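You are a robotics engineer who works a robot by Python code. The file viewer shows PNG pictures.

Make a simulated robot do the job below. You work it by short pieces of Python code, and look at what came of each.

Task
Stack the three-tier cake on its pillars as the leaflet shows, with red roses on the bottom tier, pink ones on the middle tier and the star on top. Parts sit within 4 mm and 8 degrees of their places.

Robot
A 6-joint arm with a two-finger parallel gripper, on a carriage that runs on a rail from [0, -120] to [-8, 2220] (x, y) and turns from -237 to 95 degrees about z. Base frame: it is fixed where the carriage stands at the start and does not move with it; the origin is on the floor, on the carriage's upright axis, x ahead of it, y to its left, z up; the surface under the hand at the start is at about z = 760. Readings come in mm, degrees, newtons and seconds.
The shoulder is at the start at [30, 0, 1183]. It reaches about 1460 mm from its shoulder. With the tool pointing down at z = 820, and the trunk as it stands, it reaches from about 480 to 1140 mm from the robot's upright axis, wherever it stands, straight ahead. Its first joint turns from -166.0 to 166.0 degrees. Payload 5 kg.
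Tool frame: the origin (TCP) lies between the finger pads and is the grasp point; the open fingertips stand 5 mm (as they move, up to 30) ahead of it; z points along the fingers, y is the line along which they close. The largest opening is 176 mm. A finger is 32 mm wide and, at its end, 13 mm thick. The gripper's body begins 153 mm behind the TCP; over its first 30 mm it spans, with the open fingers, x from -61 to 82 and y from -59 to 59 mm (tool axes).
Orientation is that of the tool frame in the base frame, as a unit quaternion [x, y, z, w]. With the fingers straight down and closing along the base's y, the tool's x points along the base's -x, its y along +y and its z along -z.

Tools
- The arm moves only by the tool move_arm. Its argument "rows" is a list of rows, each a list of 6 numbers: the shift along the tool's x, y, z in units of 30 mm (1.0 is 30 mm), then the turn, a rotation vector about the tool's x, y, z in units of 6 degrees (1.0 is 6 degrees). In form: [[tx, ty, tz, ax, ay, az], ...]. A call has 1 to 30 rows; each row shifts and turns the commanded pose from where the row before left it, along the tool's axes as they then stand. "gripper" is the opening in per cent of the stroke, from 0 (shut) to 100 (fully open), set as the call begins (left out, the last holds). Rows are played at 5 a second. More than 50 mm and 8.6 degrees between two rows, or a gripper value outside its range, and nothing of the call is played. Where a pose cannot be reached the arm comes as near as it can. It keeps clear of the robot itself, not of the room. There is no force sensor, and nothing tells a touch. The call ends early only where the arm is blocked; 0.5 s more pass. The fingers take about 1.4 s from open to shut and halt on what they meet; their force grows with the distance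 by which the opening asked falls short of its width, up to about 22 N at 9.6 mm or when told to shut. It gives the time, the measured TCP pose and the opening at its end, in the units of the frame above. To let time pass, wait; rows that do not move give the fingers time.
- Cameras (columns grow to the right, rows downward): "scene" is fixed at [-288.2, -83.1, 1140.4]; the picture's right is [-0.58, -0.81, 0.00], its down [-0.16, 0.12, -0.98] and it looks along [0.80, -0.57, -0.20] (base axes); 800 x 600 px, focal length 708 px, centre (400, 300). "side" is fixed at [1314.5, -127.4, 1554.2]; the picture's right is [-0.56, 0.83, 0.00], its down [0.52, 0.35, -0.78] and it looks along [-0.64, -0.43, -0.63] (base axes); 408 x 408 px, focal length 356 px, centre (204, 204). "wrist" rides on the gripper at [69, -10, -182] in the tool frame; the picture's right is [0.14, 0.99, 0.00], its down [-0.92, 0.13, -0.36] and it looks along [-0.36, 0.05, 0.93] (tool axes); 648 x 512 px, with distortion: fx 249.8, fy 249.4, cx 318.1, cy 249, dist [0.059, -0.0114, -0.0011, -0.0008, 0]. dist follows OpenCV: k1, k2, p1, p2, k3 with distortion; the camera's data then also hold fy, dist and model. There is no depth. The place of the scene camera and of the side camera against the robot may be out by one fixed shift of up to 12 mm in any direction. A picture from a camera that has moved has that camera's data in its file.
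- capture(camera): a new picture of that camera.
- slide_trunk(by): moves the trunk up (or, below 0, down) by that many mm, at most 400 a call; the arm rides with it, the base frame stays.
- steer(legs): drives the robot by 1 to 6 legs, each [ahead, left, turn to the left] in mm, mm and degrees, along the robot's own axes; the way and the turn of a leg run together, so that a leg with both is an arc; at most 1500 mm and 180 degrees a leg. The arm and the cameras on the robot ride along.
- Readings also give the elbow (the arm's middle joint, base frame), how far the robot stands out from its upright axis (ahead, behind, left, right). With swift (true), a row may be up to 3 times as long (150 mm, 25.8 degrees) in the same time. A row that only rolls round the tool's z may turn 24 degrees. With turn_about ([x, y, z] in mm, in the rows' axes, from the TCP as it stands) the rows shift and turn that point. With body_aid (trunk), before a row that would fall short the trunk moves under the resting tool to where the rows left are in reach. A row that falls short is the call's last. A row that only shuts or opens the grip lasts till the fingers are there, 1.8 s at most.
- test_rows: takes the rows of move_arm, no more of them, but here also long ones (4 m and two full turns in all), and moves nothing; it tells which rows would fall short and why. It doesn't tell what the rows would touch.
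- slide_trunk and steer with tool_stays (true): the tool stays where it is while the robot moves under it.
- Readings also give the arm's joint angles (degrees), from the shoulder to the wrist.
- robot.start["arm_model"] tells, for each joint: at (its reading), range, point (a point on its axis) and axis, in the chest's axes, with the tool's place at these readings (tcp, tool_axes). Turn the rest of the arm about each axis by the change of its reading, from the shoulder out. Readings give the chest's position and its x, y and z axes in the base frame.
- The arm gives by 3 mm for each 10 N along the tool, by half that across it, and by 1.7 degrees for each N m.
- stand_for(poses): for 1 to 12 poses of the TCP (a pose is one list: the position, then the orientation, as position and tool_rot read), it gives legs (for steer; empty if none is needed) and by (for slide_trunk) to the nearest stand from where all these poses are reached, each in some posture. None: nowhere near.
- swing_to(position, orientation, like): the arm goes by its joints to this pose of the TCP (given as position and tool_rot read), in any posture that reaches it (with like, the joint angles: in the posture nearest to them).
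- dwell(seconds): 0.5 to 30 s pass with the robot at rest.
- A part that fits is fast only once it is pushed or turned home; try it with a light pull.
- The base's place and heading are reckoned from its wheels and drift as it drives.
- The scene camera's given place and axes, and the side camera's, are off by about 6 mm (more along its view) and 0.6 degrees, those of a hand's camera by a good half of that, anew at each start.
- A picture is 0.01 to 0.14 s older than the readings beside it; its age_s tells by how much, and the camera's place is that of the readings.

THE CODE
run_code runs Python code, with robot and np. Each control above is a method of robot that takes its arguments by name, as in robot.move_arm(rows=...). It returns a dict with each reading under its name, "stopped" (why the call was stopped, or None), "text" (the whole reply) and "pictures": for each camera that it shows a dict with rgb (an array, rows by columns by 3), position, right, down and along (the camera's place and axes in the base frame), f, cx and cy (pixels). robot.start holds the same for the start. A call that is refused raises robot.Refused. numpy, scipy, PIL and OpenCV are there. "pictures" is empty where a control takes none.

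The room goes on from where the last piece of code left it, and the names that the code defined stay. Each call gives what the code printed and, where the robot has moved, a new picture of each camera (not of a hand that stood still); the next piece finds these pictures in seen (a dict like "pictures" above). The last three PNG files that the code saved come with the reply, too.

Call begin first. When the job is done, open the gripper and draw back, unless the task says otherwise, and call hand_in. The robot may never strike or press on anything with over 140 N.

Request:
begin()

```text
The code runs in /workdir/runs/start0.
t: 0.0
position: [131.1, -798.4, 1145.9]
tool_rot: [0.0, 1.0, 0.0, -0.001]
grip_width: 176.0
joint angles: [82.7, 32.8, 0.0, 91.2, 0.0, 56.1, -82.7]
elbow: [79.8, -383.6, 1706.3]
trunk travel left (down, up): [-150.0, 200.0]
robot x, y, heading: [2.3, 0.3, -0.1]
stands out: [247.0, 247.0, 2451.0, 918.0]
chest position: [-0.4, 0.3, 1182.7]
chest axes: [[1.0, 0.0, 0.0], [0.0, 1.0, 0.0], [0.0, 0.0, 1.0]]
at 0 s; pictures: scene, wrist, side
```

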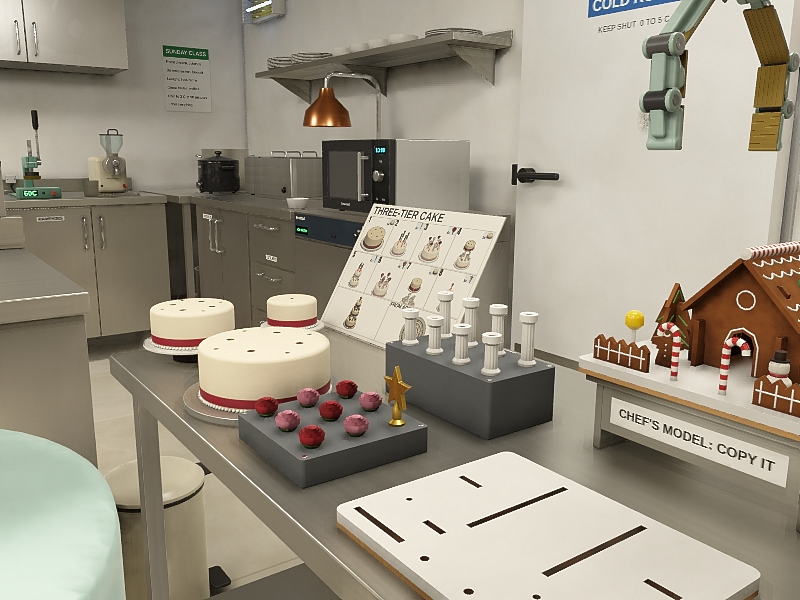

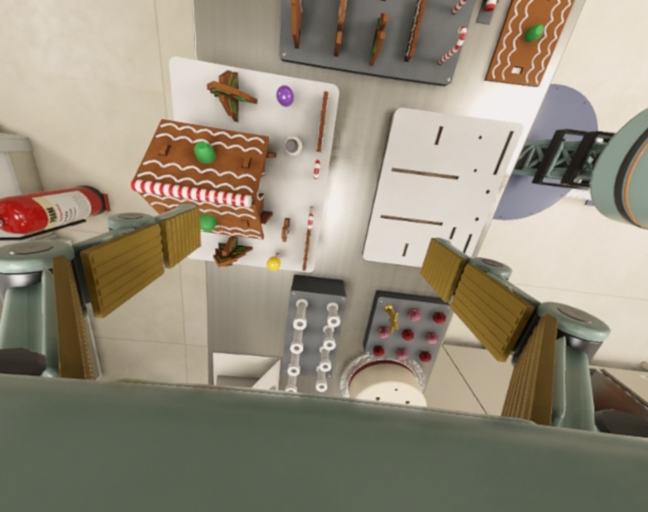

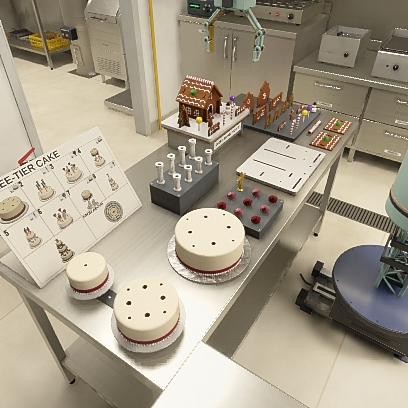

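```python
import json
from PIL import Image
for k,v in robot.start.items():
    if k!='pictures': print(k, v)
for n,p in robot.start['pictures'].items():
    print(n, {k:v for k,v in p.items() if k!='rgb'})
im=Image.fromarray(robot.start['pictures']['scene']['rgb'])
im.crop((310,190,520,360)).resize((1260,1020),Image.LANCZOS).save('a.png')
im.crop((130,270,570,500)).resize((1540,805),Image.LANCZOS).save('b.png')
Image.fromarray(robot.start['pictures']['side']['rgb']).resize((1224,1224),Image.LANCZOS).save('c.png')
print([m for m in dir(robot) if not m.startswith('_')])
```

```text
stopped None
text t: 0.0
position: [131.1, -798.4, 1145.9]
tool_rot: [0.0, 1.0, 0.0, -0.001]
grip_width: 176.0
joint angles: [82.7, 32.8, 0.0, 91.2, 0.0, 56.1, -82.7]
elbow: [79.8, -383.6, 1706.3]
trunk travel left (down, up): [-150.0, 200.0]
robot x, y, heading: [2.3, 0.3, -0.1]
stands out: [247.0, 247.0, 2451.0, 918.0]
chest position: [-0.4, 0.3, 1182.7]
chest axes: [[1.0, 0.0, 0.0], [0.0, 1.0, 0.0], [0.0, 0.0, 1.0]]
t 0.0
position [131.1, -798.4, 1145.9]
tool_rot [0.0, 1.0, 0.0, -0.001]
grip_width 176.0
joint angles [82.7, 32.8, 0.0, 91.2, 0.0, 56.1, -82.7]
elbow [79.8, -383.6, 1706.3]
trunk travel left (down, up) [-150.0, 200.0]
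robot x, y, heading [2.3, 0.3, -0.1]
stands out [247.0, 247.0, 2451.0, 918.0]
chest position [-0.4, 0.3, 1182.7]
chest axes [[1.0, 0.0, 0.0], [0.0, 1.0, 0.0], [0.0, 0.0, 1.0]]
arm_model {'at': [82.74, 32.78, 0.0, 91.15, 0.0, 56.06, -82.74], 'range': [[-164.0, 164.0], [-84.0, 118.0], [0.0, 0.0], [2.0, 147.0], [-164.0, 164.0], [-115.0, 115.0], [-172.0, 172.0]], 'point': [[30.0, 0.0, -178.0], [30.0, 0.0, 0.0], [43.3, -104.7, 163.8], [79.2, -386.5, 521.8], [98.2, -535.3, 475.1], [131.7, -798.5, 296.5], [131.7, -798.5, 226.5]], 'axis': [[0.0, 0.0, -1.0], [0.992, 0.1263, 0.0], [0.0, 0.0, 0.0], [0.992, 0.1263, 0.0], [0.1048, -0.823, -0.5583], [0.992, 0.1263, 0.0], [0.0, 0.0, -1.0]], 'slides': [False, False, False, False, False, False, False], 'tcp': [131.7, -798.5, -36.5], 'tool_axes': [[-1.0, 0.0, 0.0], [0.0, 1.0, 0.0], [0.0, 0.0, -1.0]]}
scene {'position': array([-288.2,  -83.1, 1140.4]), 'right': array([-0.5797, -0.8148,  0.    ]), 'down': array([-0.1619,  0.1152, -0.9801]), 'along': array([ 0.7986, -0.5681, -0.1987]), 'f': 707.5, 'cx': 400.0, 'cy': 300.0, 'age_s': 0.077}
wrist {'position': array([  63.6, -808.5, 1329.5]), 'right': array([-1.375e-01,  9.905e-01,  1.000e-04]), 'down': array([0.9229, 0.1281, 0.3631]), 'along': array([ 0.3597,  0.0501, -0.9317]), 'f': 249.8, 'cx': 318.1, 'cy': 249.0, 'fy': 249.4, 'dist': array([ 0.059 , -0.0114, -0.0011, -0.0008,  0.    ]), 'model': 'radial', 'age_s': 0.044}
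side {'position': array([1314.5, -127.4, 1554.2]), 'right': array([-0.5569,  0.8306,  0.    ]), 'down': array([ 0.5245,  0.3517, -0.7754]), 'along': array([-0.644 , -0.4318, -0.6315]), 'f': 355.8, 'cx': 204.0, 'cy': 204.0, 'age_s': 0.082}
['Refused', 'start']
at 0 s; pictures: a.png, b.png, c.png
```

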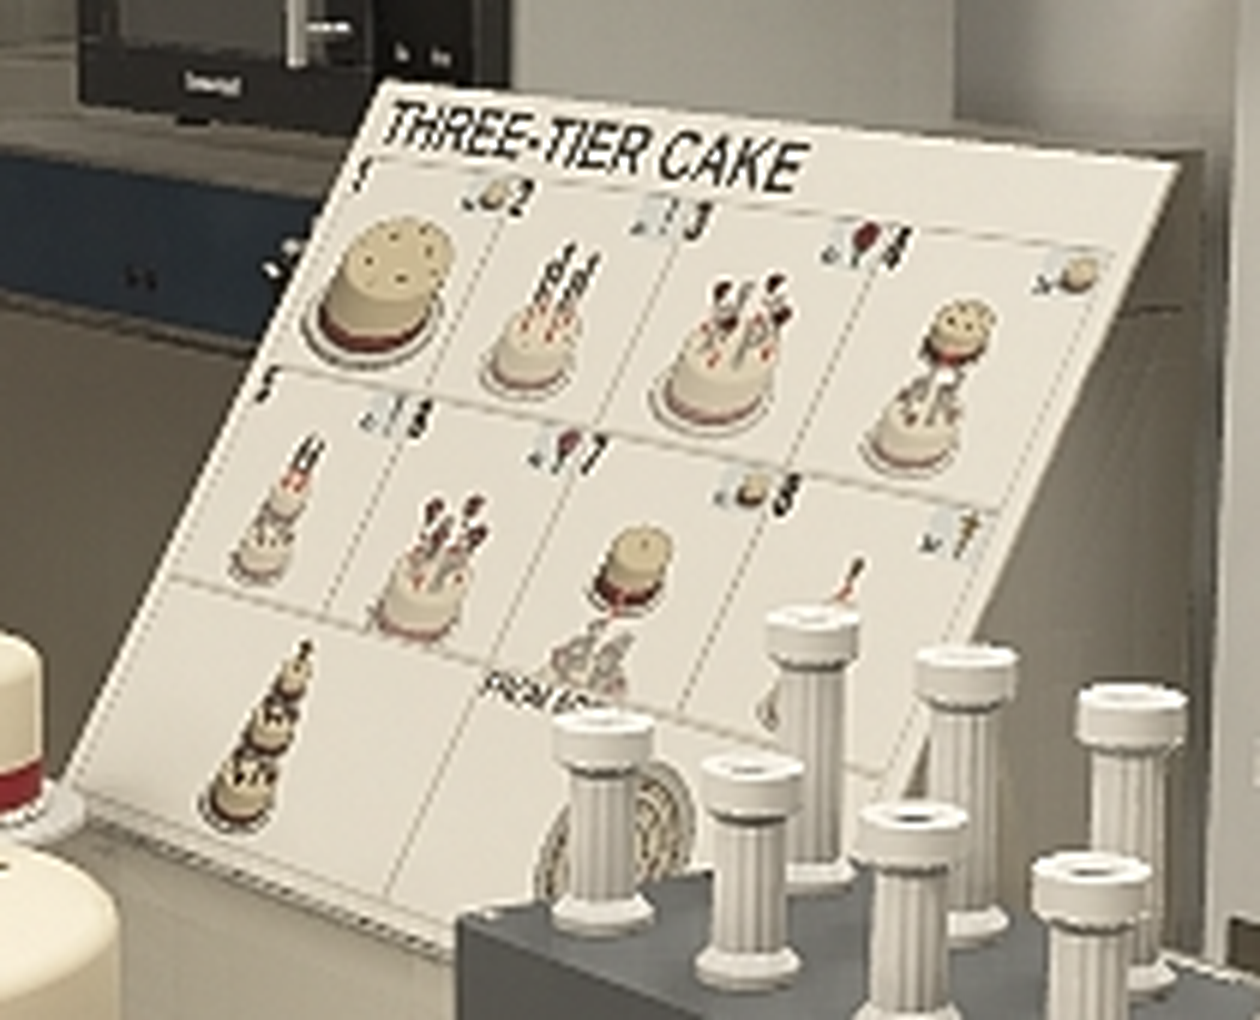

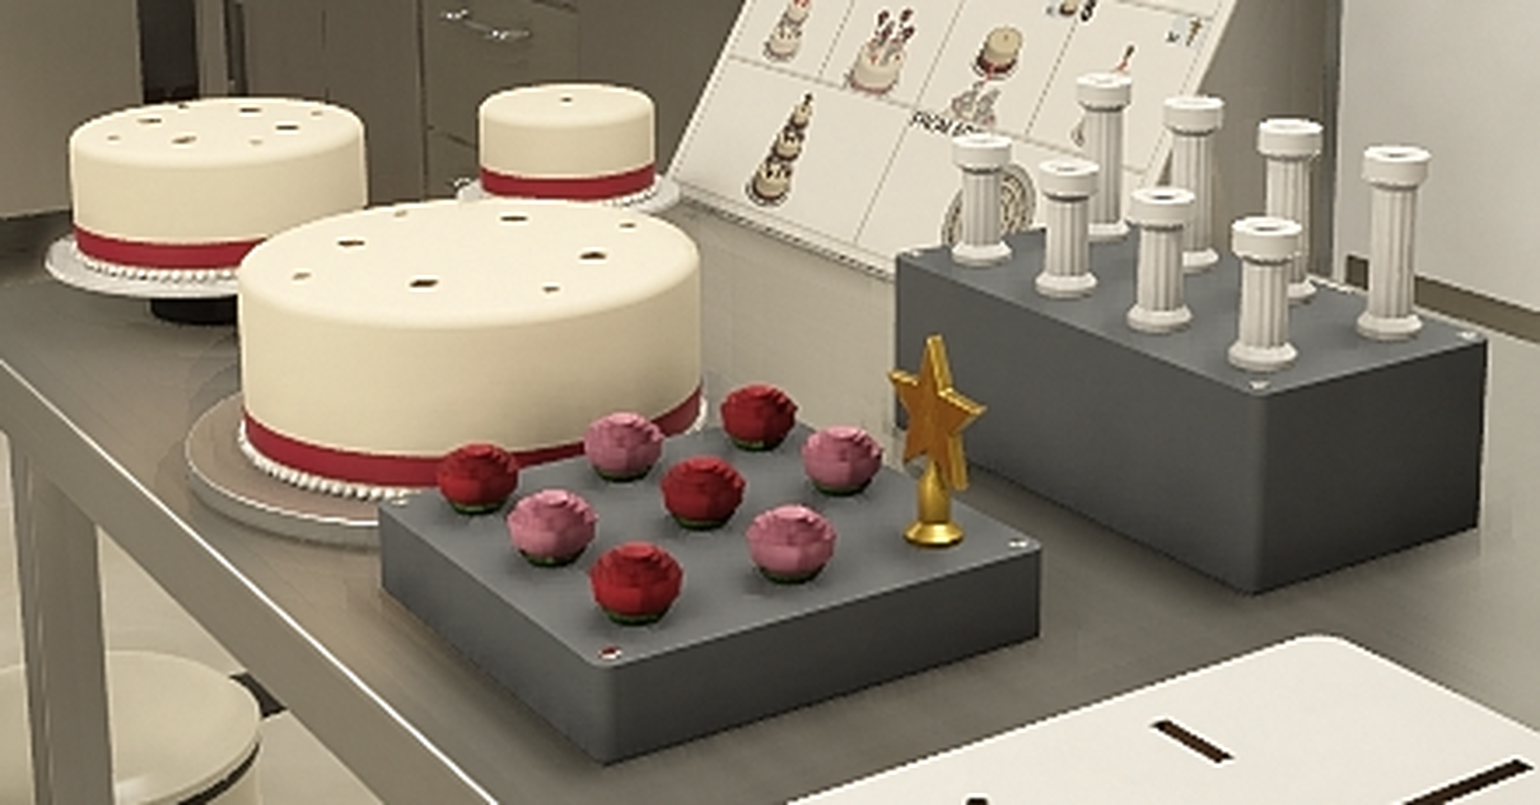

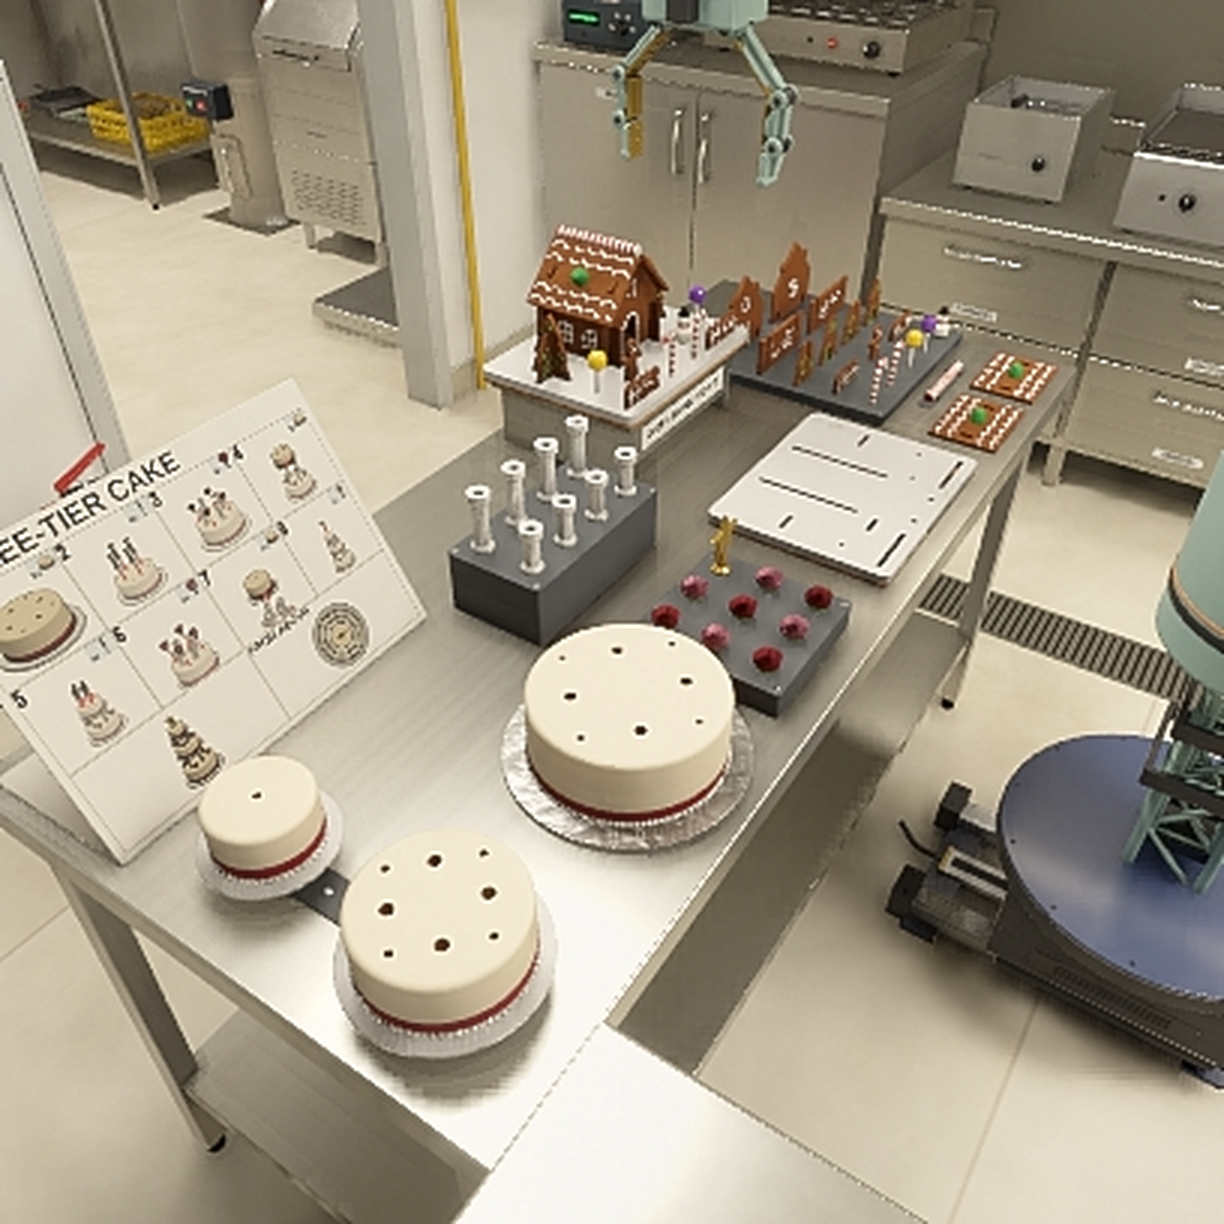

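```python
import cv2, pickle
from scipy.spatial.transform import Rotation as Rot
from scipy.optimize import least_squares
np.set_printoptions(precision=2, suppress=True, linewidth=160)
def camR(p): return np.array([p['right'],p['down'],p['along']]).T
def ray(p,uv):
    uv=np.array(uv,float)
    if 'dist' in p:
        K=np.array([[p['f'],0,p['cx']],[0,p['fy'],p['cy']],[0,0,1.]])
        xy=cv2.undistortPointsIter(uv.reshape(-1,1,2),K,np.array(p['dist'],float),None,None,(3,50,1e-10)).reshape(2)
    else: xy=(uv-[p['cx'],p['cy']])/p['f']
    d=camR(p)@np.array([xy[0],xy[1],1.]); return np.array(p['position'],float), d/np.linalg.norm(d)
def proj(p,X):
    X=np.atleast_2d(np.array(X,float)); c=(X-p['position'])@camR(p)
    x=c[:,0]/c[:,2]; y=c[:,1]/c[:,2]
    if 'dist' in p:
        k1,k2,p1,p2,k3=p['dist']; r2=x*x+y*y; g=1+k1*r2+k2*r2**2+k3*r2**3
        x,y=x*g+2*p1*x*y+p2*(r2+2*x*x), y*g+p1*(r2+2*y*y)+2*p2*x*y
    return np.c_[x*p['f']+p['cx'], y*p.get('fy',p['f'])+p['cy']].squeeze()
def tri(obs):
    A=np.zeros((3,3));b=np.zeros(3)
    for p,uv in obs:
        o,d=ray(p,uv);M=np.eye(3)-np.outer(d,d);A+=M;b+=M@o
    X=np.linalg.solve(A,b); return X,[np.round(proj(p,X)-uv,1) for p,uv in obs]
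def onz(p,uv,z):
    o,d=ray(p,uv); return o+d*(z-o[2])/d[2]
S0=robot.start['pictures']; sc=S0['scene']; sd=S0['side']
def b2(u,v): return (130+u/3.5,270+v/3.5)
def c2(u,v): return (u/3,v/3)
pts={'topcake hole':(b2(566,99),c2(257,795)),
'bot hole a':(b2(424,283),c2(686,681)),
'bot hole b':(b2(351,243),c2(641,730)),
'bot hole c':(b2(514,218),c2(570,696)),
'bot hole d':(b2(593,256),c2(617,650)),
'mid hole a':(b2(184,140),c2(489,893)),
'mid hole b':(b2(150,120),c2(442,945)),
'mid hole c':(b2(250,110),c2(387,908)),
'mid hole d':(b2(287,127),c2(434,860)),
'star top':(b2(935,337),c2(729,518)),
'red corner':(b2(636,575),c2(818,596)),
'red c':(b2(702,487),c2(742,605)),
'pillar short near':(b2(1267,227),c2(625,453)),
'pillar long near':(b2(1397,155),c2(577,422)),
'pillar short far':(b2(981,142),c2(530,527)),
'pillar long far':(b2(1104,80),c2(478,492)),
'leaflet TR':((310+1182/6,190+163/6),c2(291,379)),
'leaflet BL':((310+55/6,190+800/6),c2(123,863)),
}
for k,(a,b) in pts.items(): print(k,*tri([(sc,a),(sd,b)]))
```

```text
topcake hole [ 979.25 -716.25  859.85] [array([-0.2,  0.1]), array([-0.1, -0.1])]
bot hole a [ 654.41 -485.42  861.  ] [array([-0.3,  0.2]), array([-0.1, -0.1])]
bot hole b [ 733.55 -485.64  861.44] [array([-0.3,  0.2]), array([-0.1, -0.1])]
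bot hole c [ 733.22 -564.81  861.46] [array([-0.2,  0.2]), array([-0.1, -0.1])]
bot hole d [ 653.84 -564.5   860.83] [array([-0.1,  0.1]), array([-0., -0.])]
mid hole a [ 952.16 -484.69  869.46] [array([-0.4,  0.3]), array([-0.2, -0.3])]
mid hole b [1007.29 -484.65  870.28] [array([-0.6,  0.4]), array([-0.4, -0.5])]
mid hole c [1006.21 -539.62  869.88] [array([-0.2,  0.1]), array([-0.1, -0.1])]
mid hole d [ 952.29 -539.92  869.7 ] [array([-0.2,  0.1]), array([-0.1, -0.1])]
star top [ 412.36 -575.13  879.88] [array([-1.3,  1.4]), array([-0.3, -0.6])]
red corner [ 414.26 -455.19  818.97] [array([ 0.3, -0.2]), array([0.1, 0.1])]
red c [ 476.04 -516.92  819.03] [array([ 0.6, -0.6]), array([0.2, 0.3])]
pillar short near [ 397.05 -723.87  904.19] [array([ 0.2, -0.3]), array([0. , 0.2])]
pillar long near [ 396.6  -793.09  923.79] [array([ 0.1, -0.3]), array([0. , 0.1])]
pillar short far [ 582.77 -722.97  905.07] [array([ 0.2, -0.4]), array([0.1, 0.2])]
pillar long far [ 582.78 -792.7   924.95] [array([-0., -0.]), array([0., 0.])]
leaflet TR [ 646.19 -984.97 1032.3 ] [array([-0.2,  0.4]), array([-0.1, -0.2])]
leaflet BL [1061.28 -823.13  777.82] [array([ 0. , -0.1]), array([0. , 0.1])]
at 0 s; pictures: none, as the robot has not moved
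```

```python
def Rdown(yaw):
    # tool pointing down, tool x at heading yaw (deg)
    a=np.radians(yaw); x=np.array([np.cos(a),np.sin(a),0]); z=np.array([0,0,-1.]); return np.array([x,np.cross(z,x),z]).T
def quat(R): return Rot.from_matrix(R).as_quat().tolist()
def pose(p,R): return [float(v) for v in p]+quat(R)
for name,P in dict(top=[979,-716,830],mid=[979,-512,830],bot=[694,-525,870],topplace=[694,-525,1200],rose=[414,-455,810],pil=[397,-793,900]).items():
    for yaw in (180,90,135):
        try:
            r=robot.stand_for(poses=[pose(P,Rdown(yaw))]); print(name,yaw,r['text'].replace('\n',' | '))
        except Exception as e: print(name,yaw,'ERR',e)
```

```text
top 180 legs: None | by: None
top 90 legs: None | by: None
top 135 legs: None | by: None
mid 180 legs: [[0.4, -115.9, 0.0]] | by: 0.0
mid 90 legs: [[0.4, -115.9, 0.0]] | by: 0.0
mid 135 legs: [[0.4, -115.9, 0.0]] | by: 0.0
bot 180 legs: [] | by: 0.0
bot 90 legs: [] | by: 0.0
bot 135 legs: [] | by: 0.0
topplace 180 legs: [] | by: 100.0
topplace 90 legs: [] | by: 100.0
topplace 135 legs: [] | by: 100.0
rose 180 legs: [] | by: 0.0
rose 90 legs: [] | by: 0.0
rose 135 legs: [] | by: 0.0
pil 180 legs: [] | by: 0.0
pil 90 legs: [] | by: 0.0
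pil 135 legs: [] | by: 0.0
at 0 s; pictures: scene, wrist, side
```

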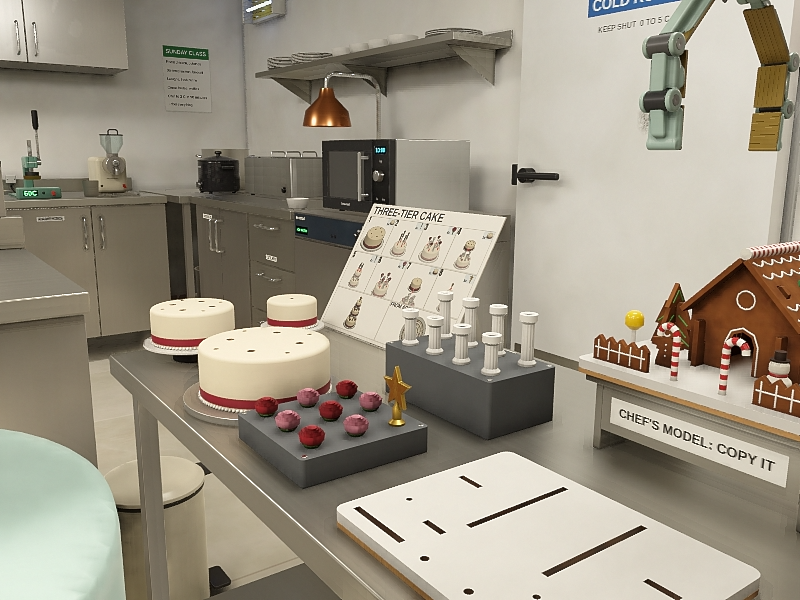

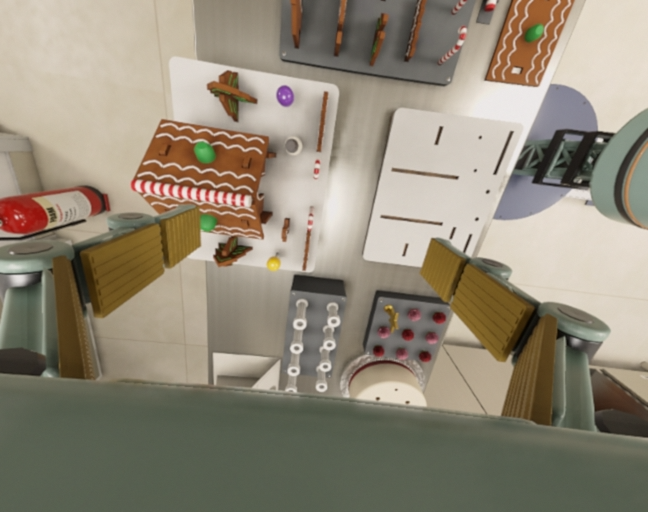

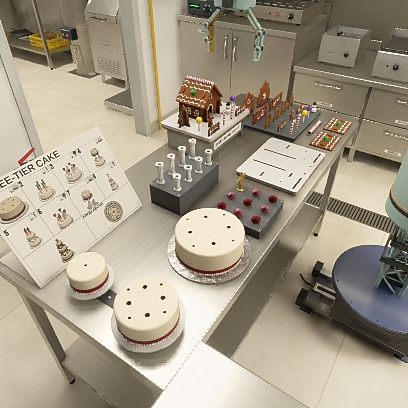

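```python
print(onz(sc,(110,358),760), onz(sc,(360,600),760))
ST={'p':np.array([131.1,-798.4,1145.9]),'R':Rot.from_quat([0,1,0,-0.001]).as_matrix(),'r':robot.start,'g':100}
def meas(r=None):
    r=r or ST['r']; return np.array(r['position'],float), Rot.from_quat(r['tool_rot']).as_matrix()
def mkrows(p0,R0,p1,R1,step=30,astep=6):
    p1=np.array(p1,float)
    rv=Rot.from_matrix(R0.T@R1).as_rotvec(); ang=np.degrees(np.linalg.norm(rv)); d=np.linalg.norm(p1-p0)
    n=max(1,int(np.ceil(d/step-1e-9)),int(np.ceil(ang/astep-1e-9)))
    rows=[];R=R0.copy()
    for i in range(n):
        t=R.T@((p1-p0)/n); rows.append([*(t/30),*(np.degrees(rv/n)/6)]); R=R@Rot.from_rotvec(rv/n).as_matrix()
    return [[float(v) for v in r] for r in rows]
def report(r,tag=''):
    p,R=meas(r); e=p-ST['p']; a=np.degrees(Rot.from_matrix(R@ST['R'].T).as_rotvec())
    print(tag,'t',r['t'],'pos',p,'err',e,'aerr',a,'grip',r['grip_width'],'j',r['joint angles'],'chest z',r['chest position'][2],'STOP:'+str(r['stopped']) if r['stopped'] else '')
def goto(p,R=None,step=30,astep=6,grip=None,quiet=False,test=True):
    R=ST['R'] if R is None else R
    rows=mkrows(ST['p'],ST['R'],p,R,step,astep)
    for i in range(0,len(rows),30):
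        kw={} if grip is None else {'gripper':float(grip)}
        r=robot.move_arm(rows=rows[i:i+30],**kw); ST['r']=r
        if r['stopped']:
            ST['p'],ST['R']=meas(r); report(r); print(r['text']); raise RuntimeError('stopped')
    ST['p']=np.array(p,float);ST['R']=R.copy()
    if not quiet: report(r)
    return r
def trows(p,R):
    rows=mkrows(ST['p'],ST['R'],p,R,100,20)
    return robot.test_rows(rows=rows)['text']
print(trows([550,-600,1150],Rdown(135)))
r=goto([550,-600,1150],Rdown(135))
print(r['text']); print(r['pictures'].keys())
```

```text
[1106.29 -389.38  760.  ] [ 184.12 -376.12  760.  ]
every row is in reach
 t 3.7 pos [ 548.7 -597.8 1152.5] err [-1.3  2.2  2.5] aerr [-0.11  0.04 -0.03] grip 176.0 j [48.9, 31.6, 0.0, 92.8, -0.3, 55.5, -3.6] chest z 1182.7 
t: 3.7
position: [548.7, -597.8, 1152.5]
tool_rot: [0.383, 0.924, -0.001, 0.0]
grip_width: 176.0
joint angles: [48.9, 31.6, 0.0, 92.8, -0.3, 55.5, -3.6]
elbow: [279.3, -288.7, 1713.4]
joints allow a turn about the tool's z of: [170.0, -160.0]
trunk travel left (down, up): [-150.0, 200.0]
robot x, y, heading: [2.3, 0.3, -0.1]
stands out: [641.0, 247.0, 2451.0, 690.0]
chest position: [-0.7, 0.3, 1182.7]
chest axes: [[1.0, -0.0002, 0.0002], [0.0002, 1.0, 0.0], [-0.0002, 0.0, 1.0]]
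dict_keys([])
at 4 s; pictures: scene, wrist, side
```

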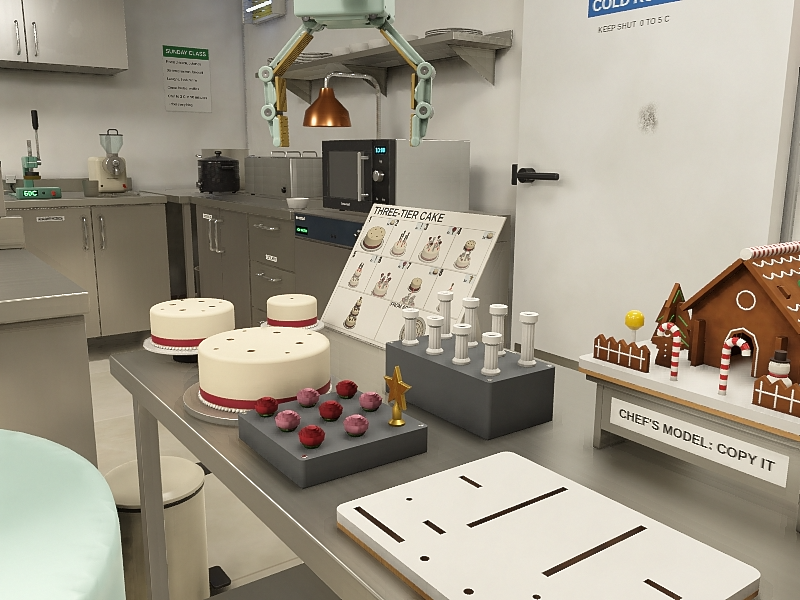

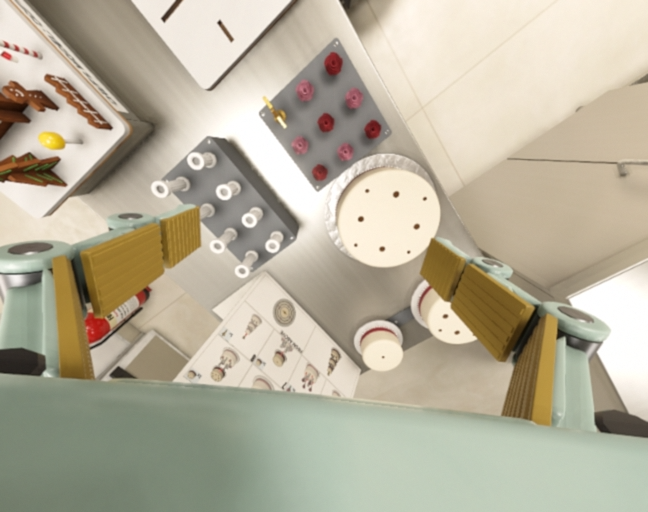

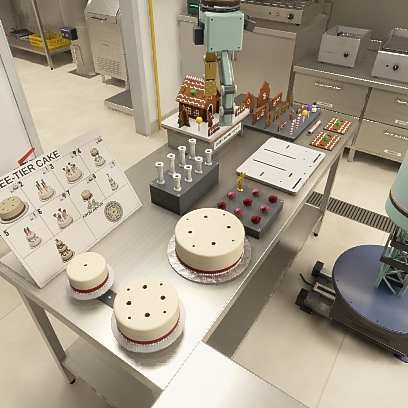

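```python
print(tri([(sc,(90,293)),(sd,(203,342))]))
r=robot.dwell(seconds=1); report(r)
r=robot.steer(legs=[[0,-100,0]]); print(r['text'])
r=robot.dwell(seconds=1); print(r['text'])
ST['r']=r; ST['p'],ST['R']=meas(r)
```

```text
(array([1008.02, -339.38,  906.38]), [array([-2.8,  1.2]), array([-1.7, -1.9])])
 t 4.7 pos [ 548.7 -597.8 1152.1] err [-1.3  2.2  2.1] aerr [-0.19 -0.17 -0.03] grip 176.0 j [49.1, 31.6, 0.0, 92.9, 0.1, 55.3, -4.2] chest z 1182.7 
t: 6.1
position: [550.3, -699.3, 1150.7]
tool_rot: [0.383, 0.924, -0.001, 0.002]
grip_width: 176.0
joint angles: [49.1, 31.6, 0.0, 92.9, 0.1, 55.4, -4.2]
elbow: [280.4, -387.6, 1713.1]
trunk travel left (down, up): [-150.0, 200.0]
robot x, y, heading: [0.3, -101.6, -0.0]
stands out: [640.0, 247.0, 2552.0, 690.0]
chest position: [0.6, -102.2, 1183.1]
chest axes: [[1.0, -0.0002, -0.0001], [0.0002, 1.0, 0.0001], [0.0001, -0.0001, 1.0]]
t: 7.1
position: [550.3, -699.8, 1150.9]
tool_rot: [0.383, 0.924, -0.001, 0.002]
grip_width: 176.0
joint angles: [49.1, 31.6, 0.0, 92.9, 0.1, 55.4, -4.2]
elbow: [280.4, -387.6, 1713.1]
trunk travel left (down, up): [-150.0, 200.0]
robot x, y, heading: [-1.2, -100.1, 0.1]
stands out: [641.0, 247.0, 2553.0, 690.0]
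chest position: [0.5, -102.7, 1183.1]
chest axes: [[1.0, -0.0002, 0.0], [0.0002, 1.0, 0.0], [0.0, 0.0, 1.0]]
at 7 s; pictures: scene, wrist, side
```

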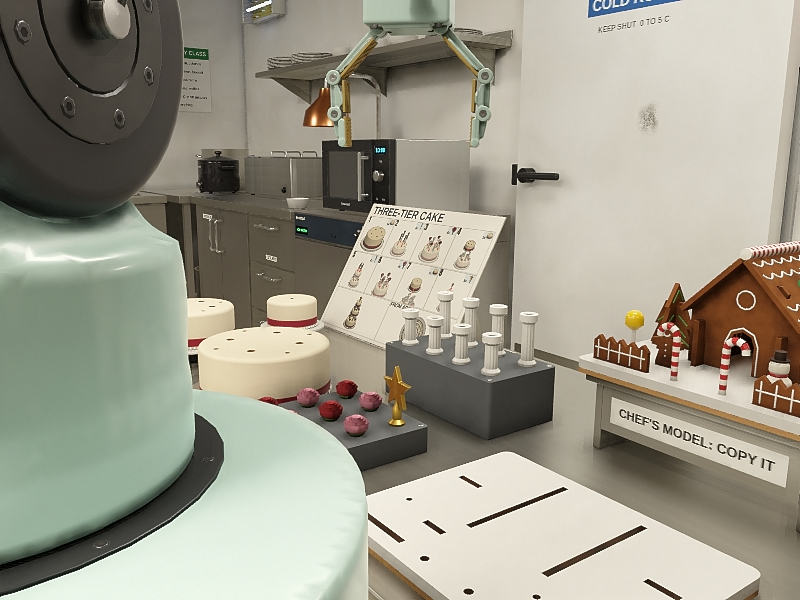

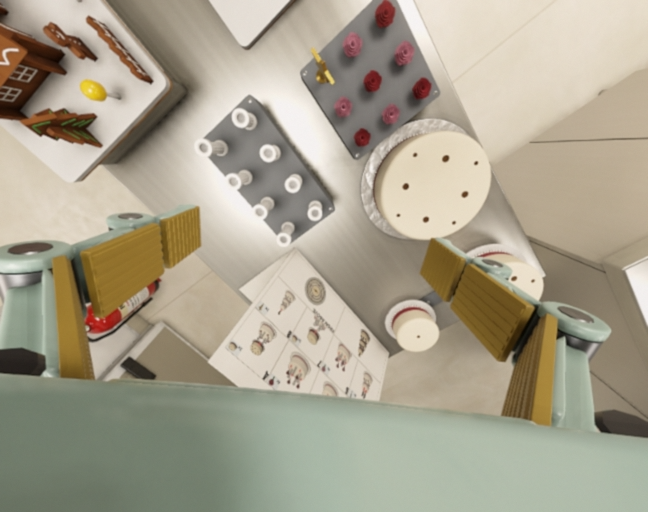

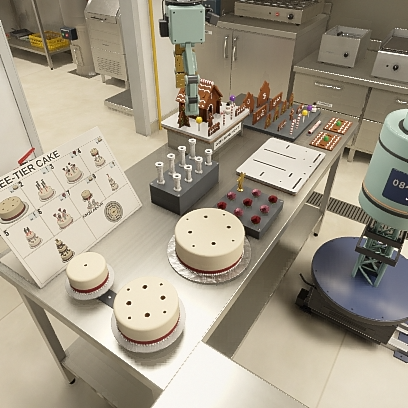

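```python
def Rtilt(yaw,tilt):
    # tilt>0: fingers swing toward the tool's -x (away from the camera side)
    return Rdown(yaw)@Rot.from_euler('y',-tilt,degrees=True).as_matrix()
R=Rtilt(90,36); print(R)
LOG=[]
def cap(name='wrist'):
    r=robot.capture(camera=name); p=r['pictures'][name]; p['r']={k:v for k,v in r.items() if k!='pictures'}
    if name=='wrist': LOG.append(p)
    return p
print(trows([800,-760,1100],R))
goto([800,-760,1100],R)
print(trows([853,-800,965],R))
goto([853,-800,965],R)
w=cap(); print(w['r'].keys()); print({k:v for k,v in w.items() if k not in('rgb','r')})
Image.fromarray(w['rgb']).rotate(180).resize((1296,1024),Image.LANCZOS).save('a.png')
```

```text
[[ 0.    1.   -0.  ]
 [ 0.81 -0.   -0.59]
 [-0.59  0.   -0.81]]
every row is in reach
 t 9.5 pos [ 799.7 -761.3 1099.4] err [-0.3 -1.3 -0.6] aerr [ 0.44  0.28 -0.18] grip 176.0 j [31.1, 45.2, 0.0, 80.5, -45.6, 44.4, 89.6] chest z 1183.1 
every row is in reach
 t 11.2 pos [ 853.1 -801.4  966. ] err [ 0.1 -1.4  1. ] aerr [0.16 0.26 0.  ] grip 176.0 j [31.5, 57.3, 0.0, 71.5, -48.5, 42.0, 92.8] chest z 1183.1 
dict_keys(['stopped', 'text', 'taken'])
{'position': array([ 843.4, -638.2, 1076.3]), 'right': array([ 0.99,  0.11, -0.09]), 'down': array([ 0.13, -0.54,  0.83]), 'along': array([ 0.05, -0.84, -0.55]), 'f': 249.8, 'cx': 318.1, 'cy': 249.0, 'fy': 249.4, 'dist': array([ 0.06, -0.01, -0.  , -0.  ,  0.  ]), 'model': 'radial', 'age_s': 0.016}
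at 11 s; pictures: scene, wrist, side, a.png
```

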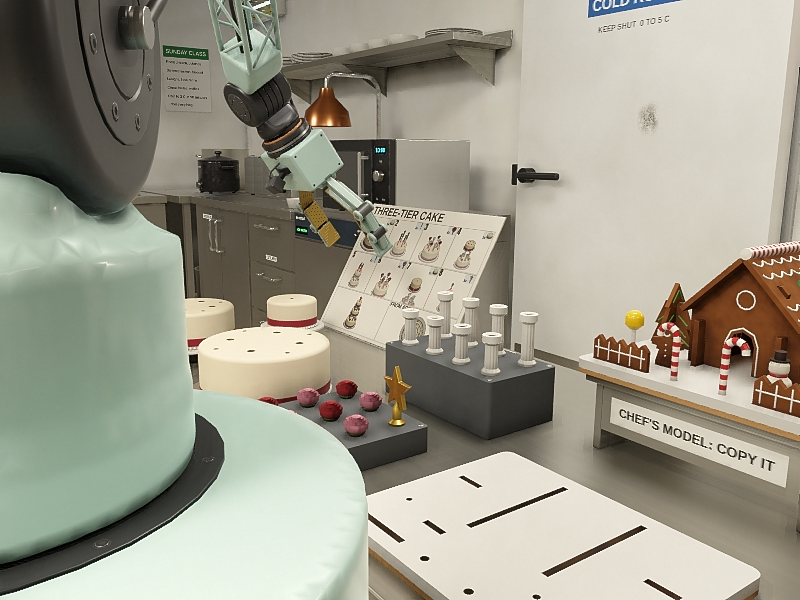

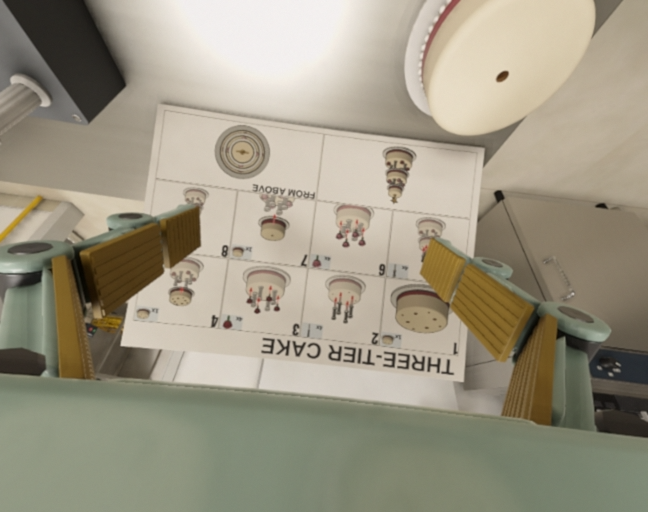

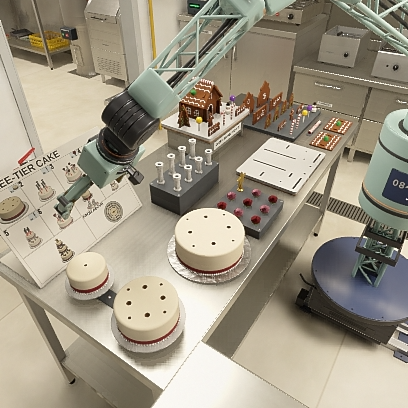

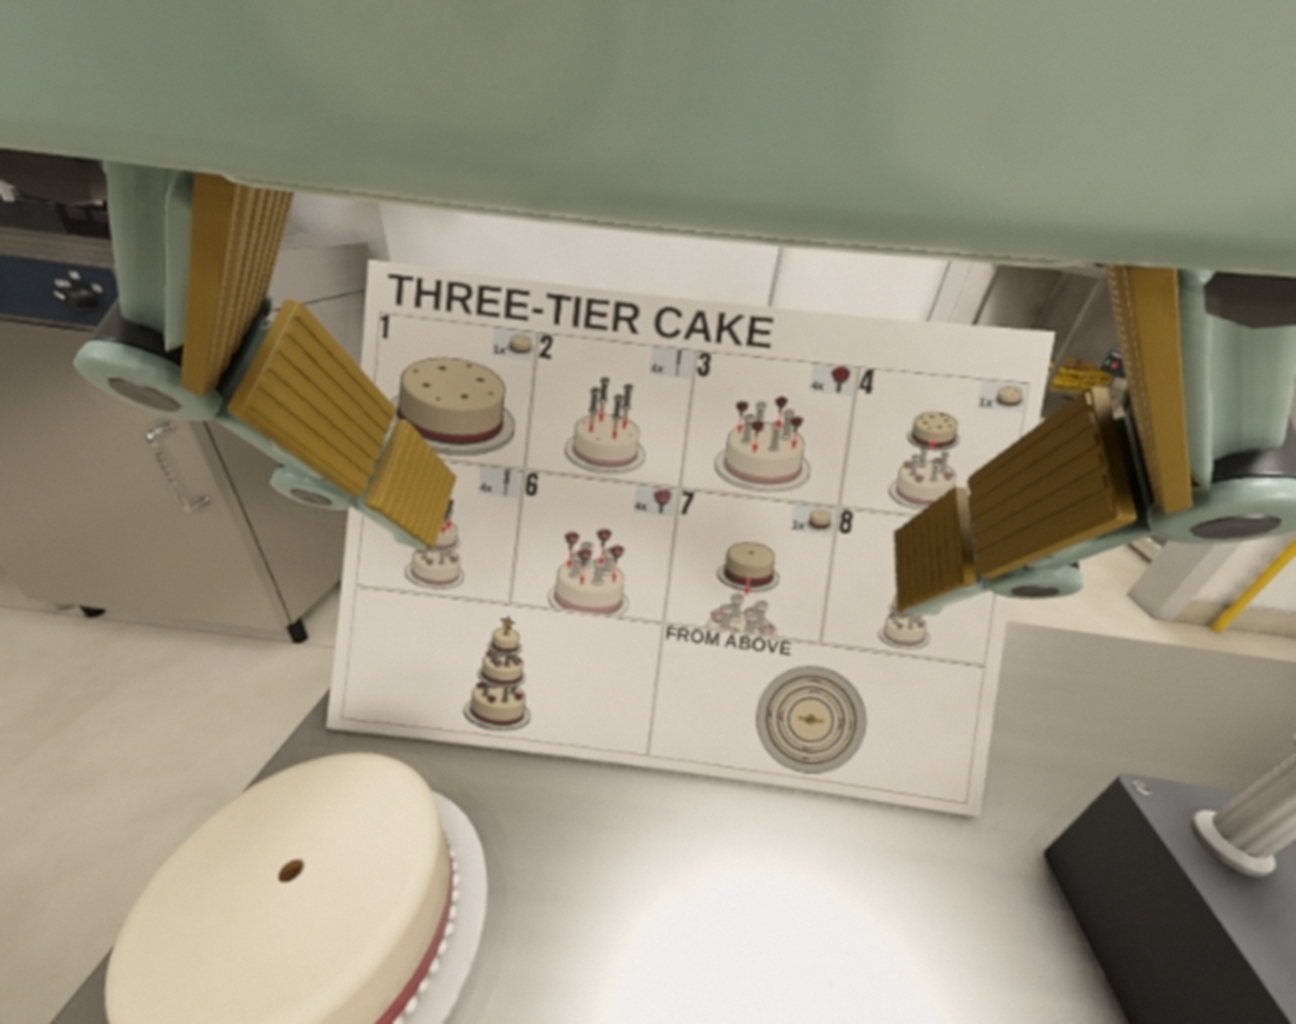

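```python
w0=w
def crop(p,u,v,h,s=6,hv=None):
    hv=hv or h
    M=np.array([[s,0,-(u-h)*s],[0,s,-(v-hv)*s]],float)
    return cv2.warpAffine(p['rgb'],M,(int(2*h*s),int(2*hv*s)),flags=cv2.INTER_CUBIC)
def save(a,n='a.png'): Image.fromarray(np.clip(a,0,255).astype(np.uint8)).save(n)
def a2(u,v): return (647.5-u/2,511.5-v/2)
TR=tri([(w0,a2(1055,332)),(sd,c2(291,379)),(sc,(310+1182/6,190+163/6))]); print(TR)
BL=tri([(w0,a2(327,727)),(sd,c2(123,863)),(sc,(310+55/6,190+800/6))]); print(BL)
TL=tri([(w0,a2(368,260)),(sc,(310+383/6,190+82/6))]); print(TL)
BR=tri([(w0,a2(979,815)),(sd,c2(428,617))]); print(BR)
n=np.cross(TR[0]-BL[0],TL[0]-BR[0]); n/=np.linalg.norm(n); n*=np.sign(n[1]); print(n)
C=(TR[0]+BL[0]+TL[0]+BR[0])/4; print(C, 'TCP dist', (ST['p']-C)@n)
```

```text
(array([ 644.03, -983.87, 1029.65]), [array([0.4, 4.8]), array([0.8, 0.4]), array([0.1, 1.9])])
(array([1057.09, -822.11,  775.16]), [array([3.7, 4. ]), array([ 1.9, -0.2]), array([0.6, 1.5])])
(array([1052.68, -963.55, 1031.13]), [array([0.4, 5.2]), array([-0.4,  2.4])])
(array([ 645.94, -828.01,  777.41]), [array([1.4, 0.9]), array([ 0.4, -0.1])])
[-0.03  0.86  0.5 ]
[ 849.94 -899.38  903.34] TCP dist 116.79353159070223
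at 11 s; pictures: none, as the robot has not moved
```

```python
ex=(TR[0]-TL[0]+BR[0]-BL[0]); ex/=np.linalg.norm(ex); ey=np.cross(ex,n); ey*=-np.sign(ey[2])
print(ex,ey)
LV=[]
for a,b in [(0,-20),(45,-20),(95,-20),(95,-55),(45,-55),(0,-55),(-50,-55),(-100,-55),(-100,-20),(-50,-20)]:
    P=C+ex*a+ey*b+n*50
    goto(P,quiet=True); LV.append(cap())
goto(C+n*130-ey*30)
def rect(p,s=3):
    uu,vv=np.meshgrid(np.arange(-215*s,215*s)/s,np.arange(-160*s,160*s)/s)
    X=C+uu[...,None]*ex+vv[...,None]*ey
    q=proj(p,X.reshape(-1,3)).reshape(*uu.shape,2).astype(np.float32)
    return cv2.remap(p['rgb'],q[...,0],q[...,1],cv2.INTER_CUBIC)
save(rect(LV[2],4),'a.png'); save(rect(LV[7],4),'b.png'); save(rect(LV[5],4),'c.png')
```

```text
[-1.   -0.03  0.  ] [-0.02  0.5  -0.86]
 t 21.7 pos [ 846.4 -803.1  994.9] err [-0.52 -0.77  0.07] aerr [-0.08 -0.18  0.49] grip 175.8 j [31.8, 55.0, 0.0, 73.0, -48.4, 41.6, 92.1] chest z 1182.8
at 22 s; pictures: scene, wrist, side, a.png, b.png, c.png
```

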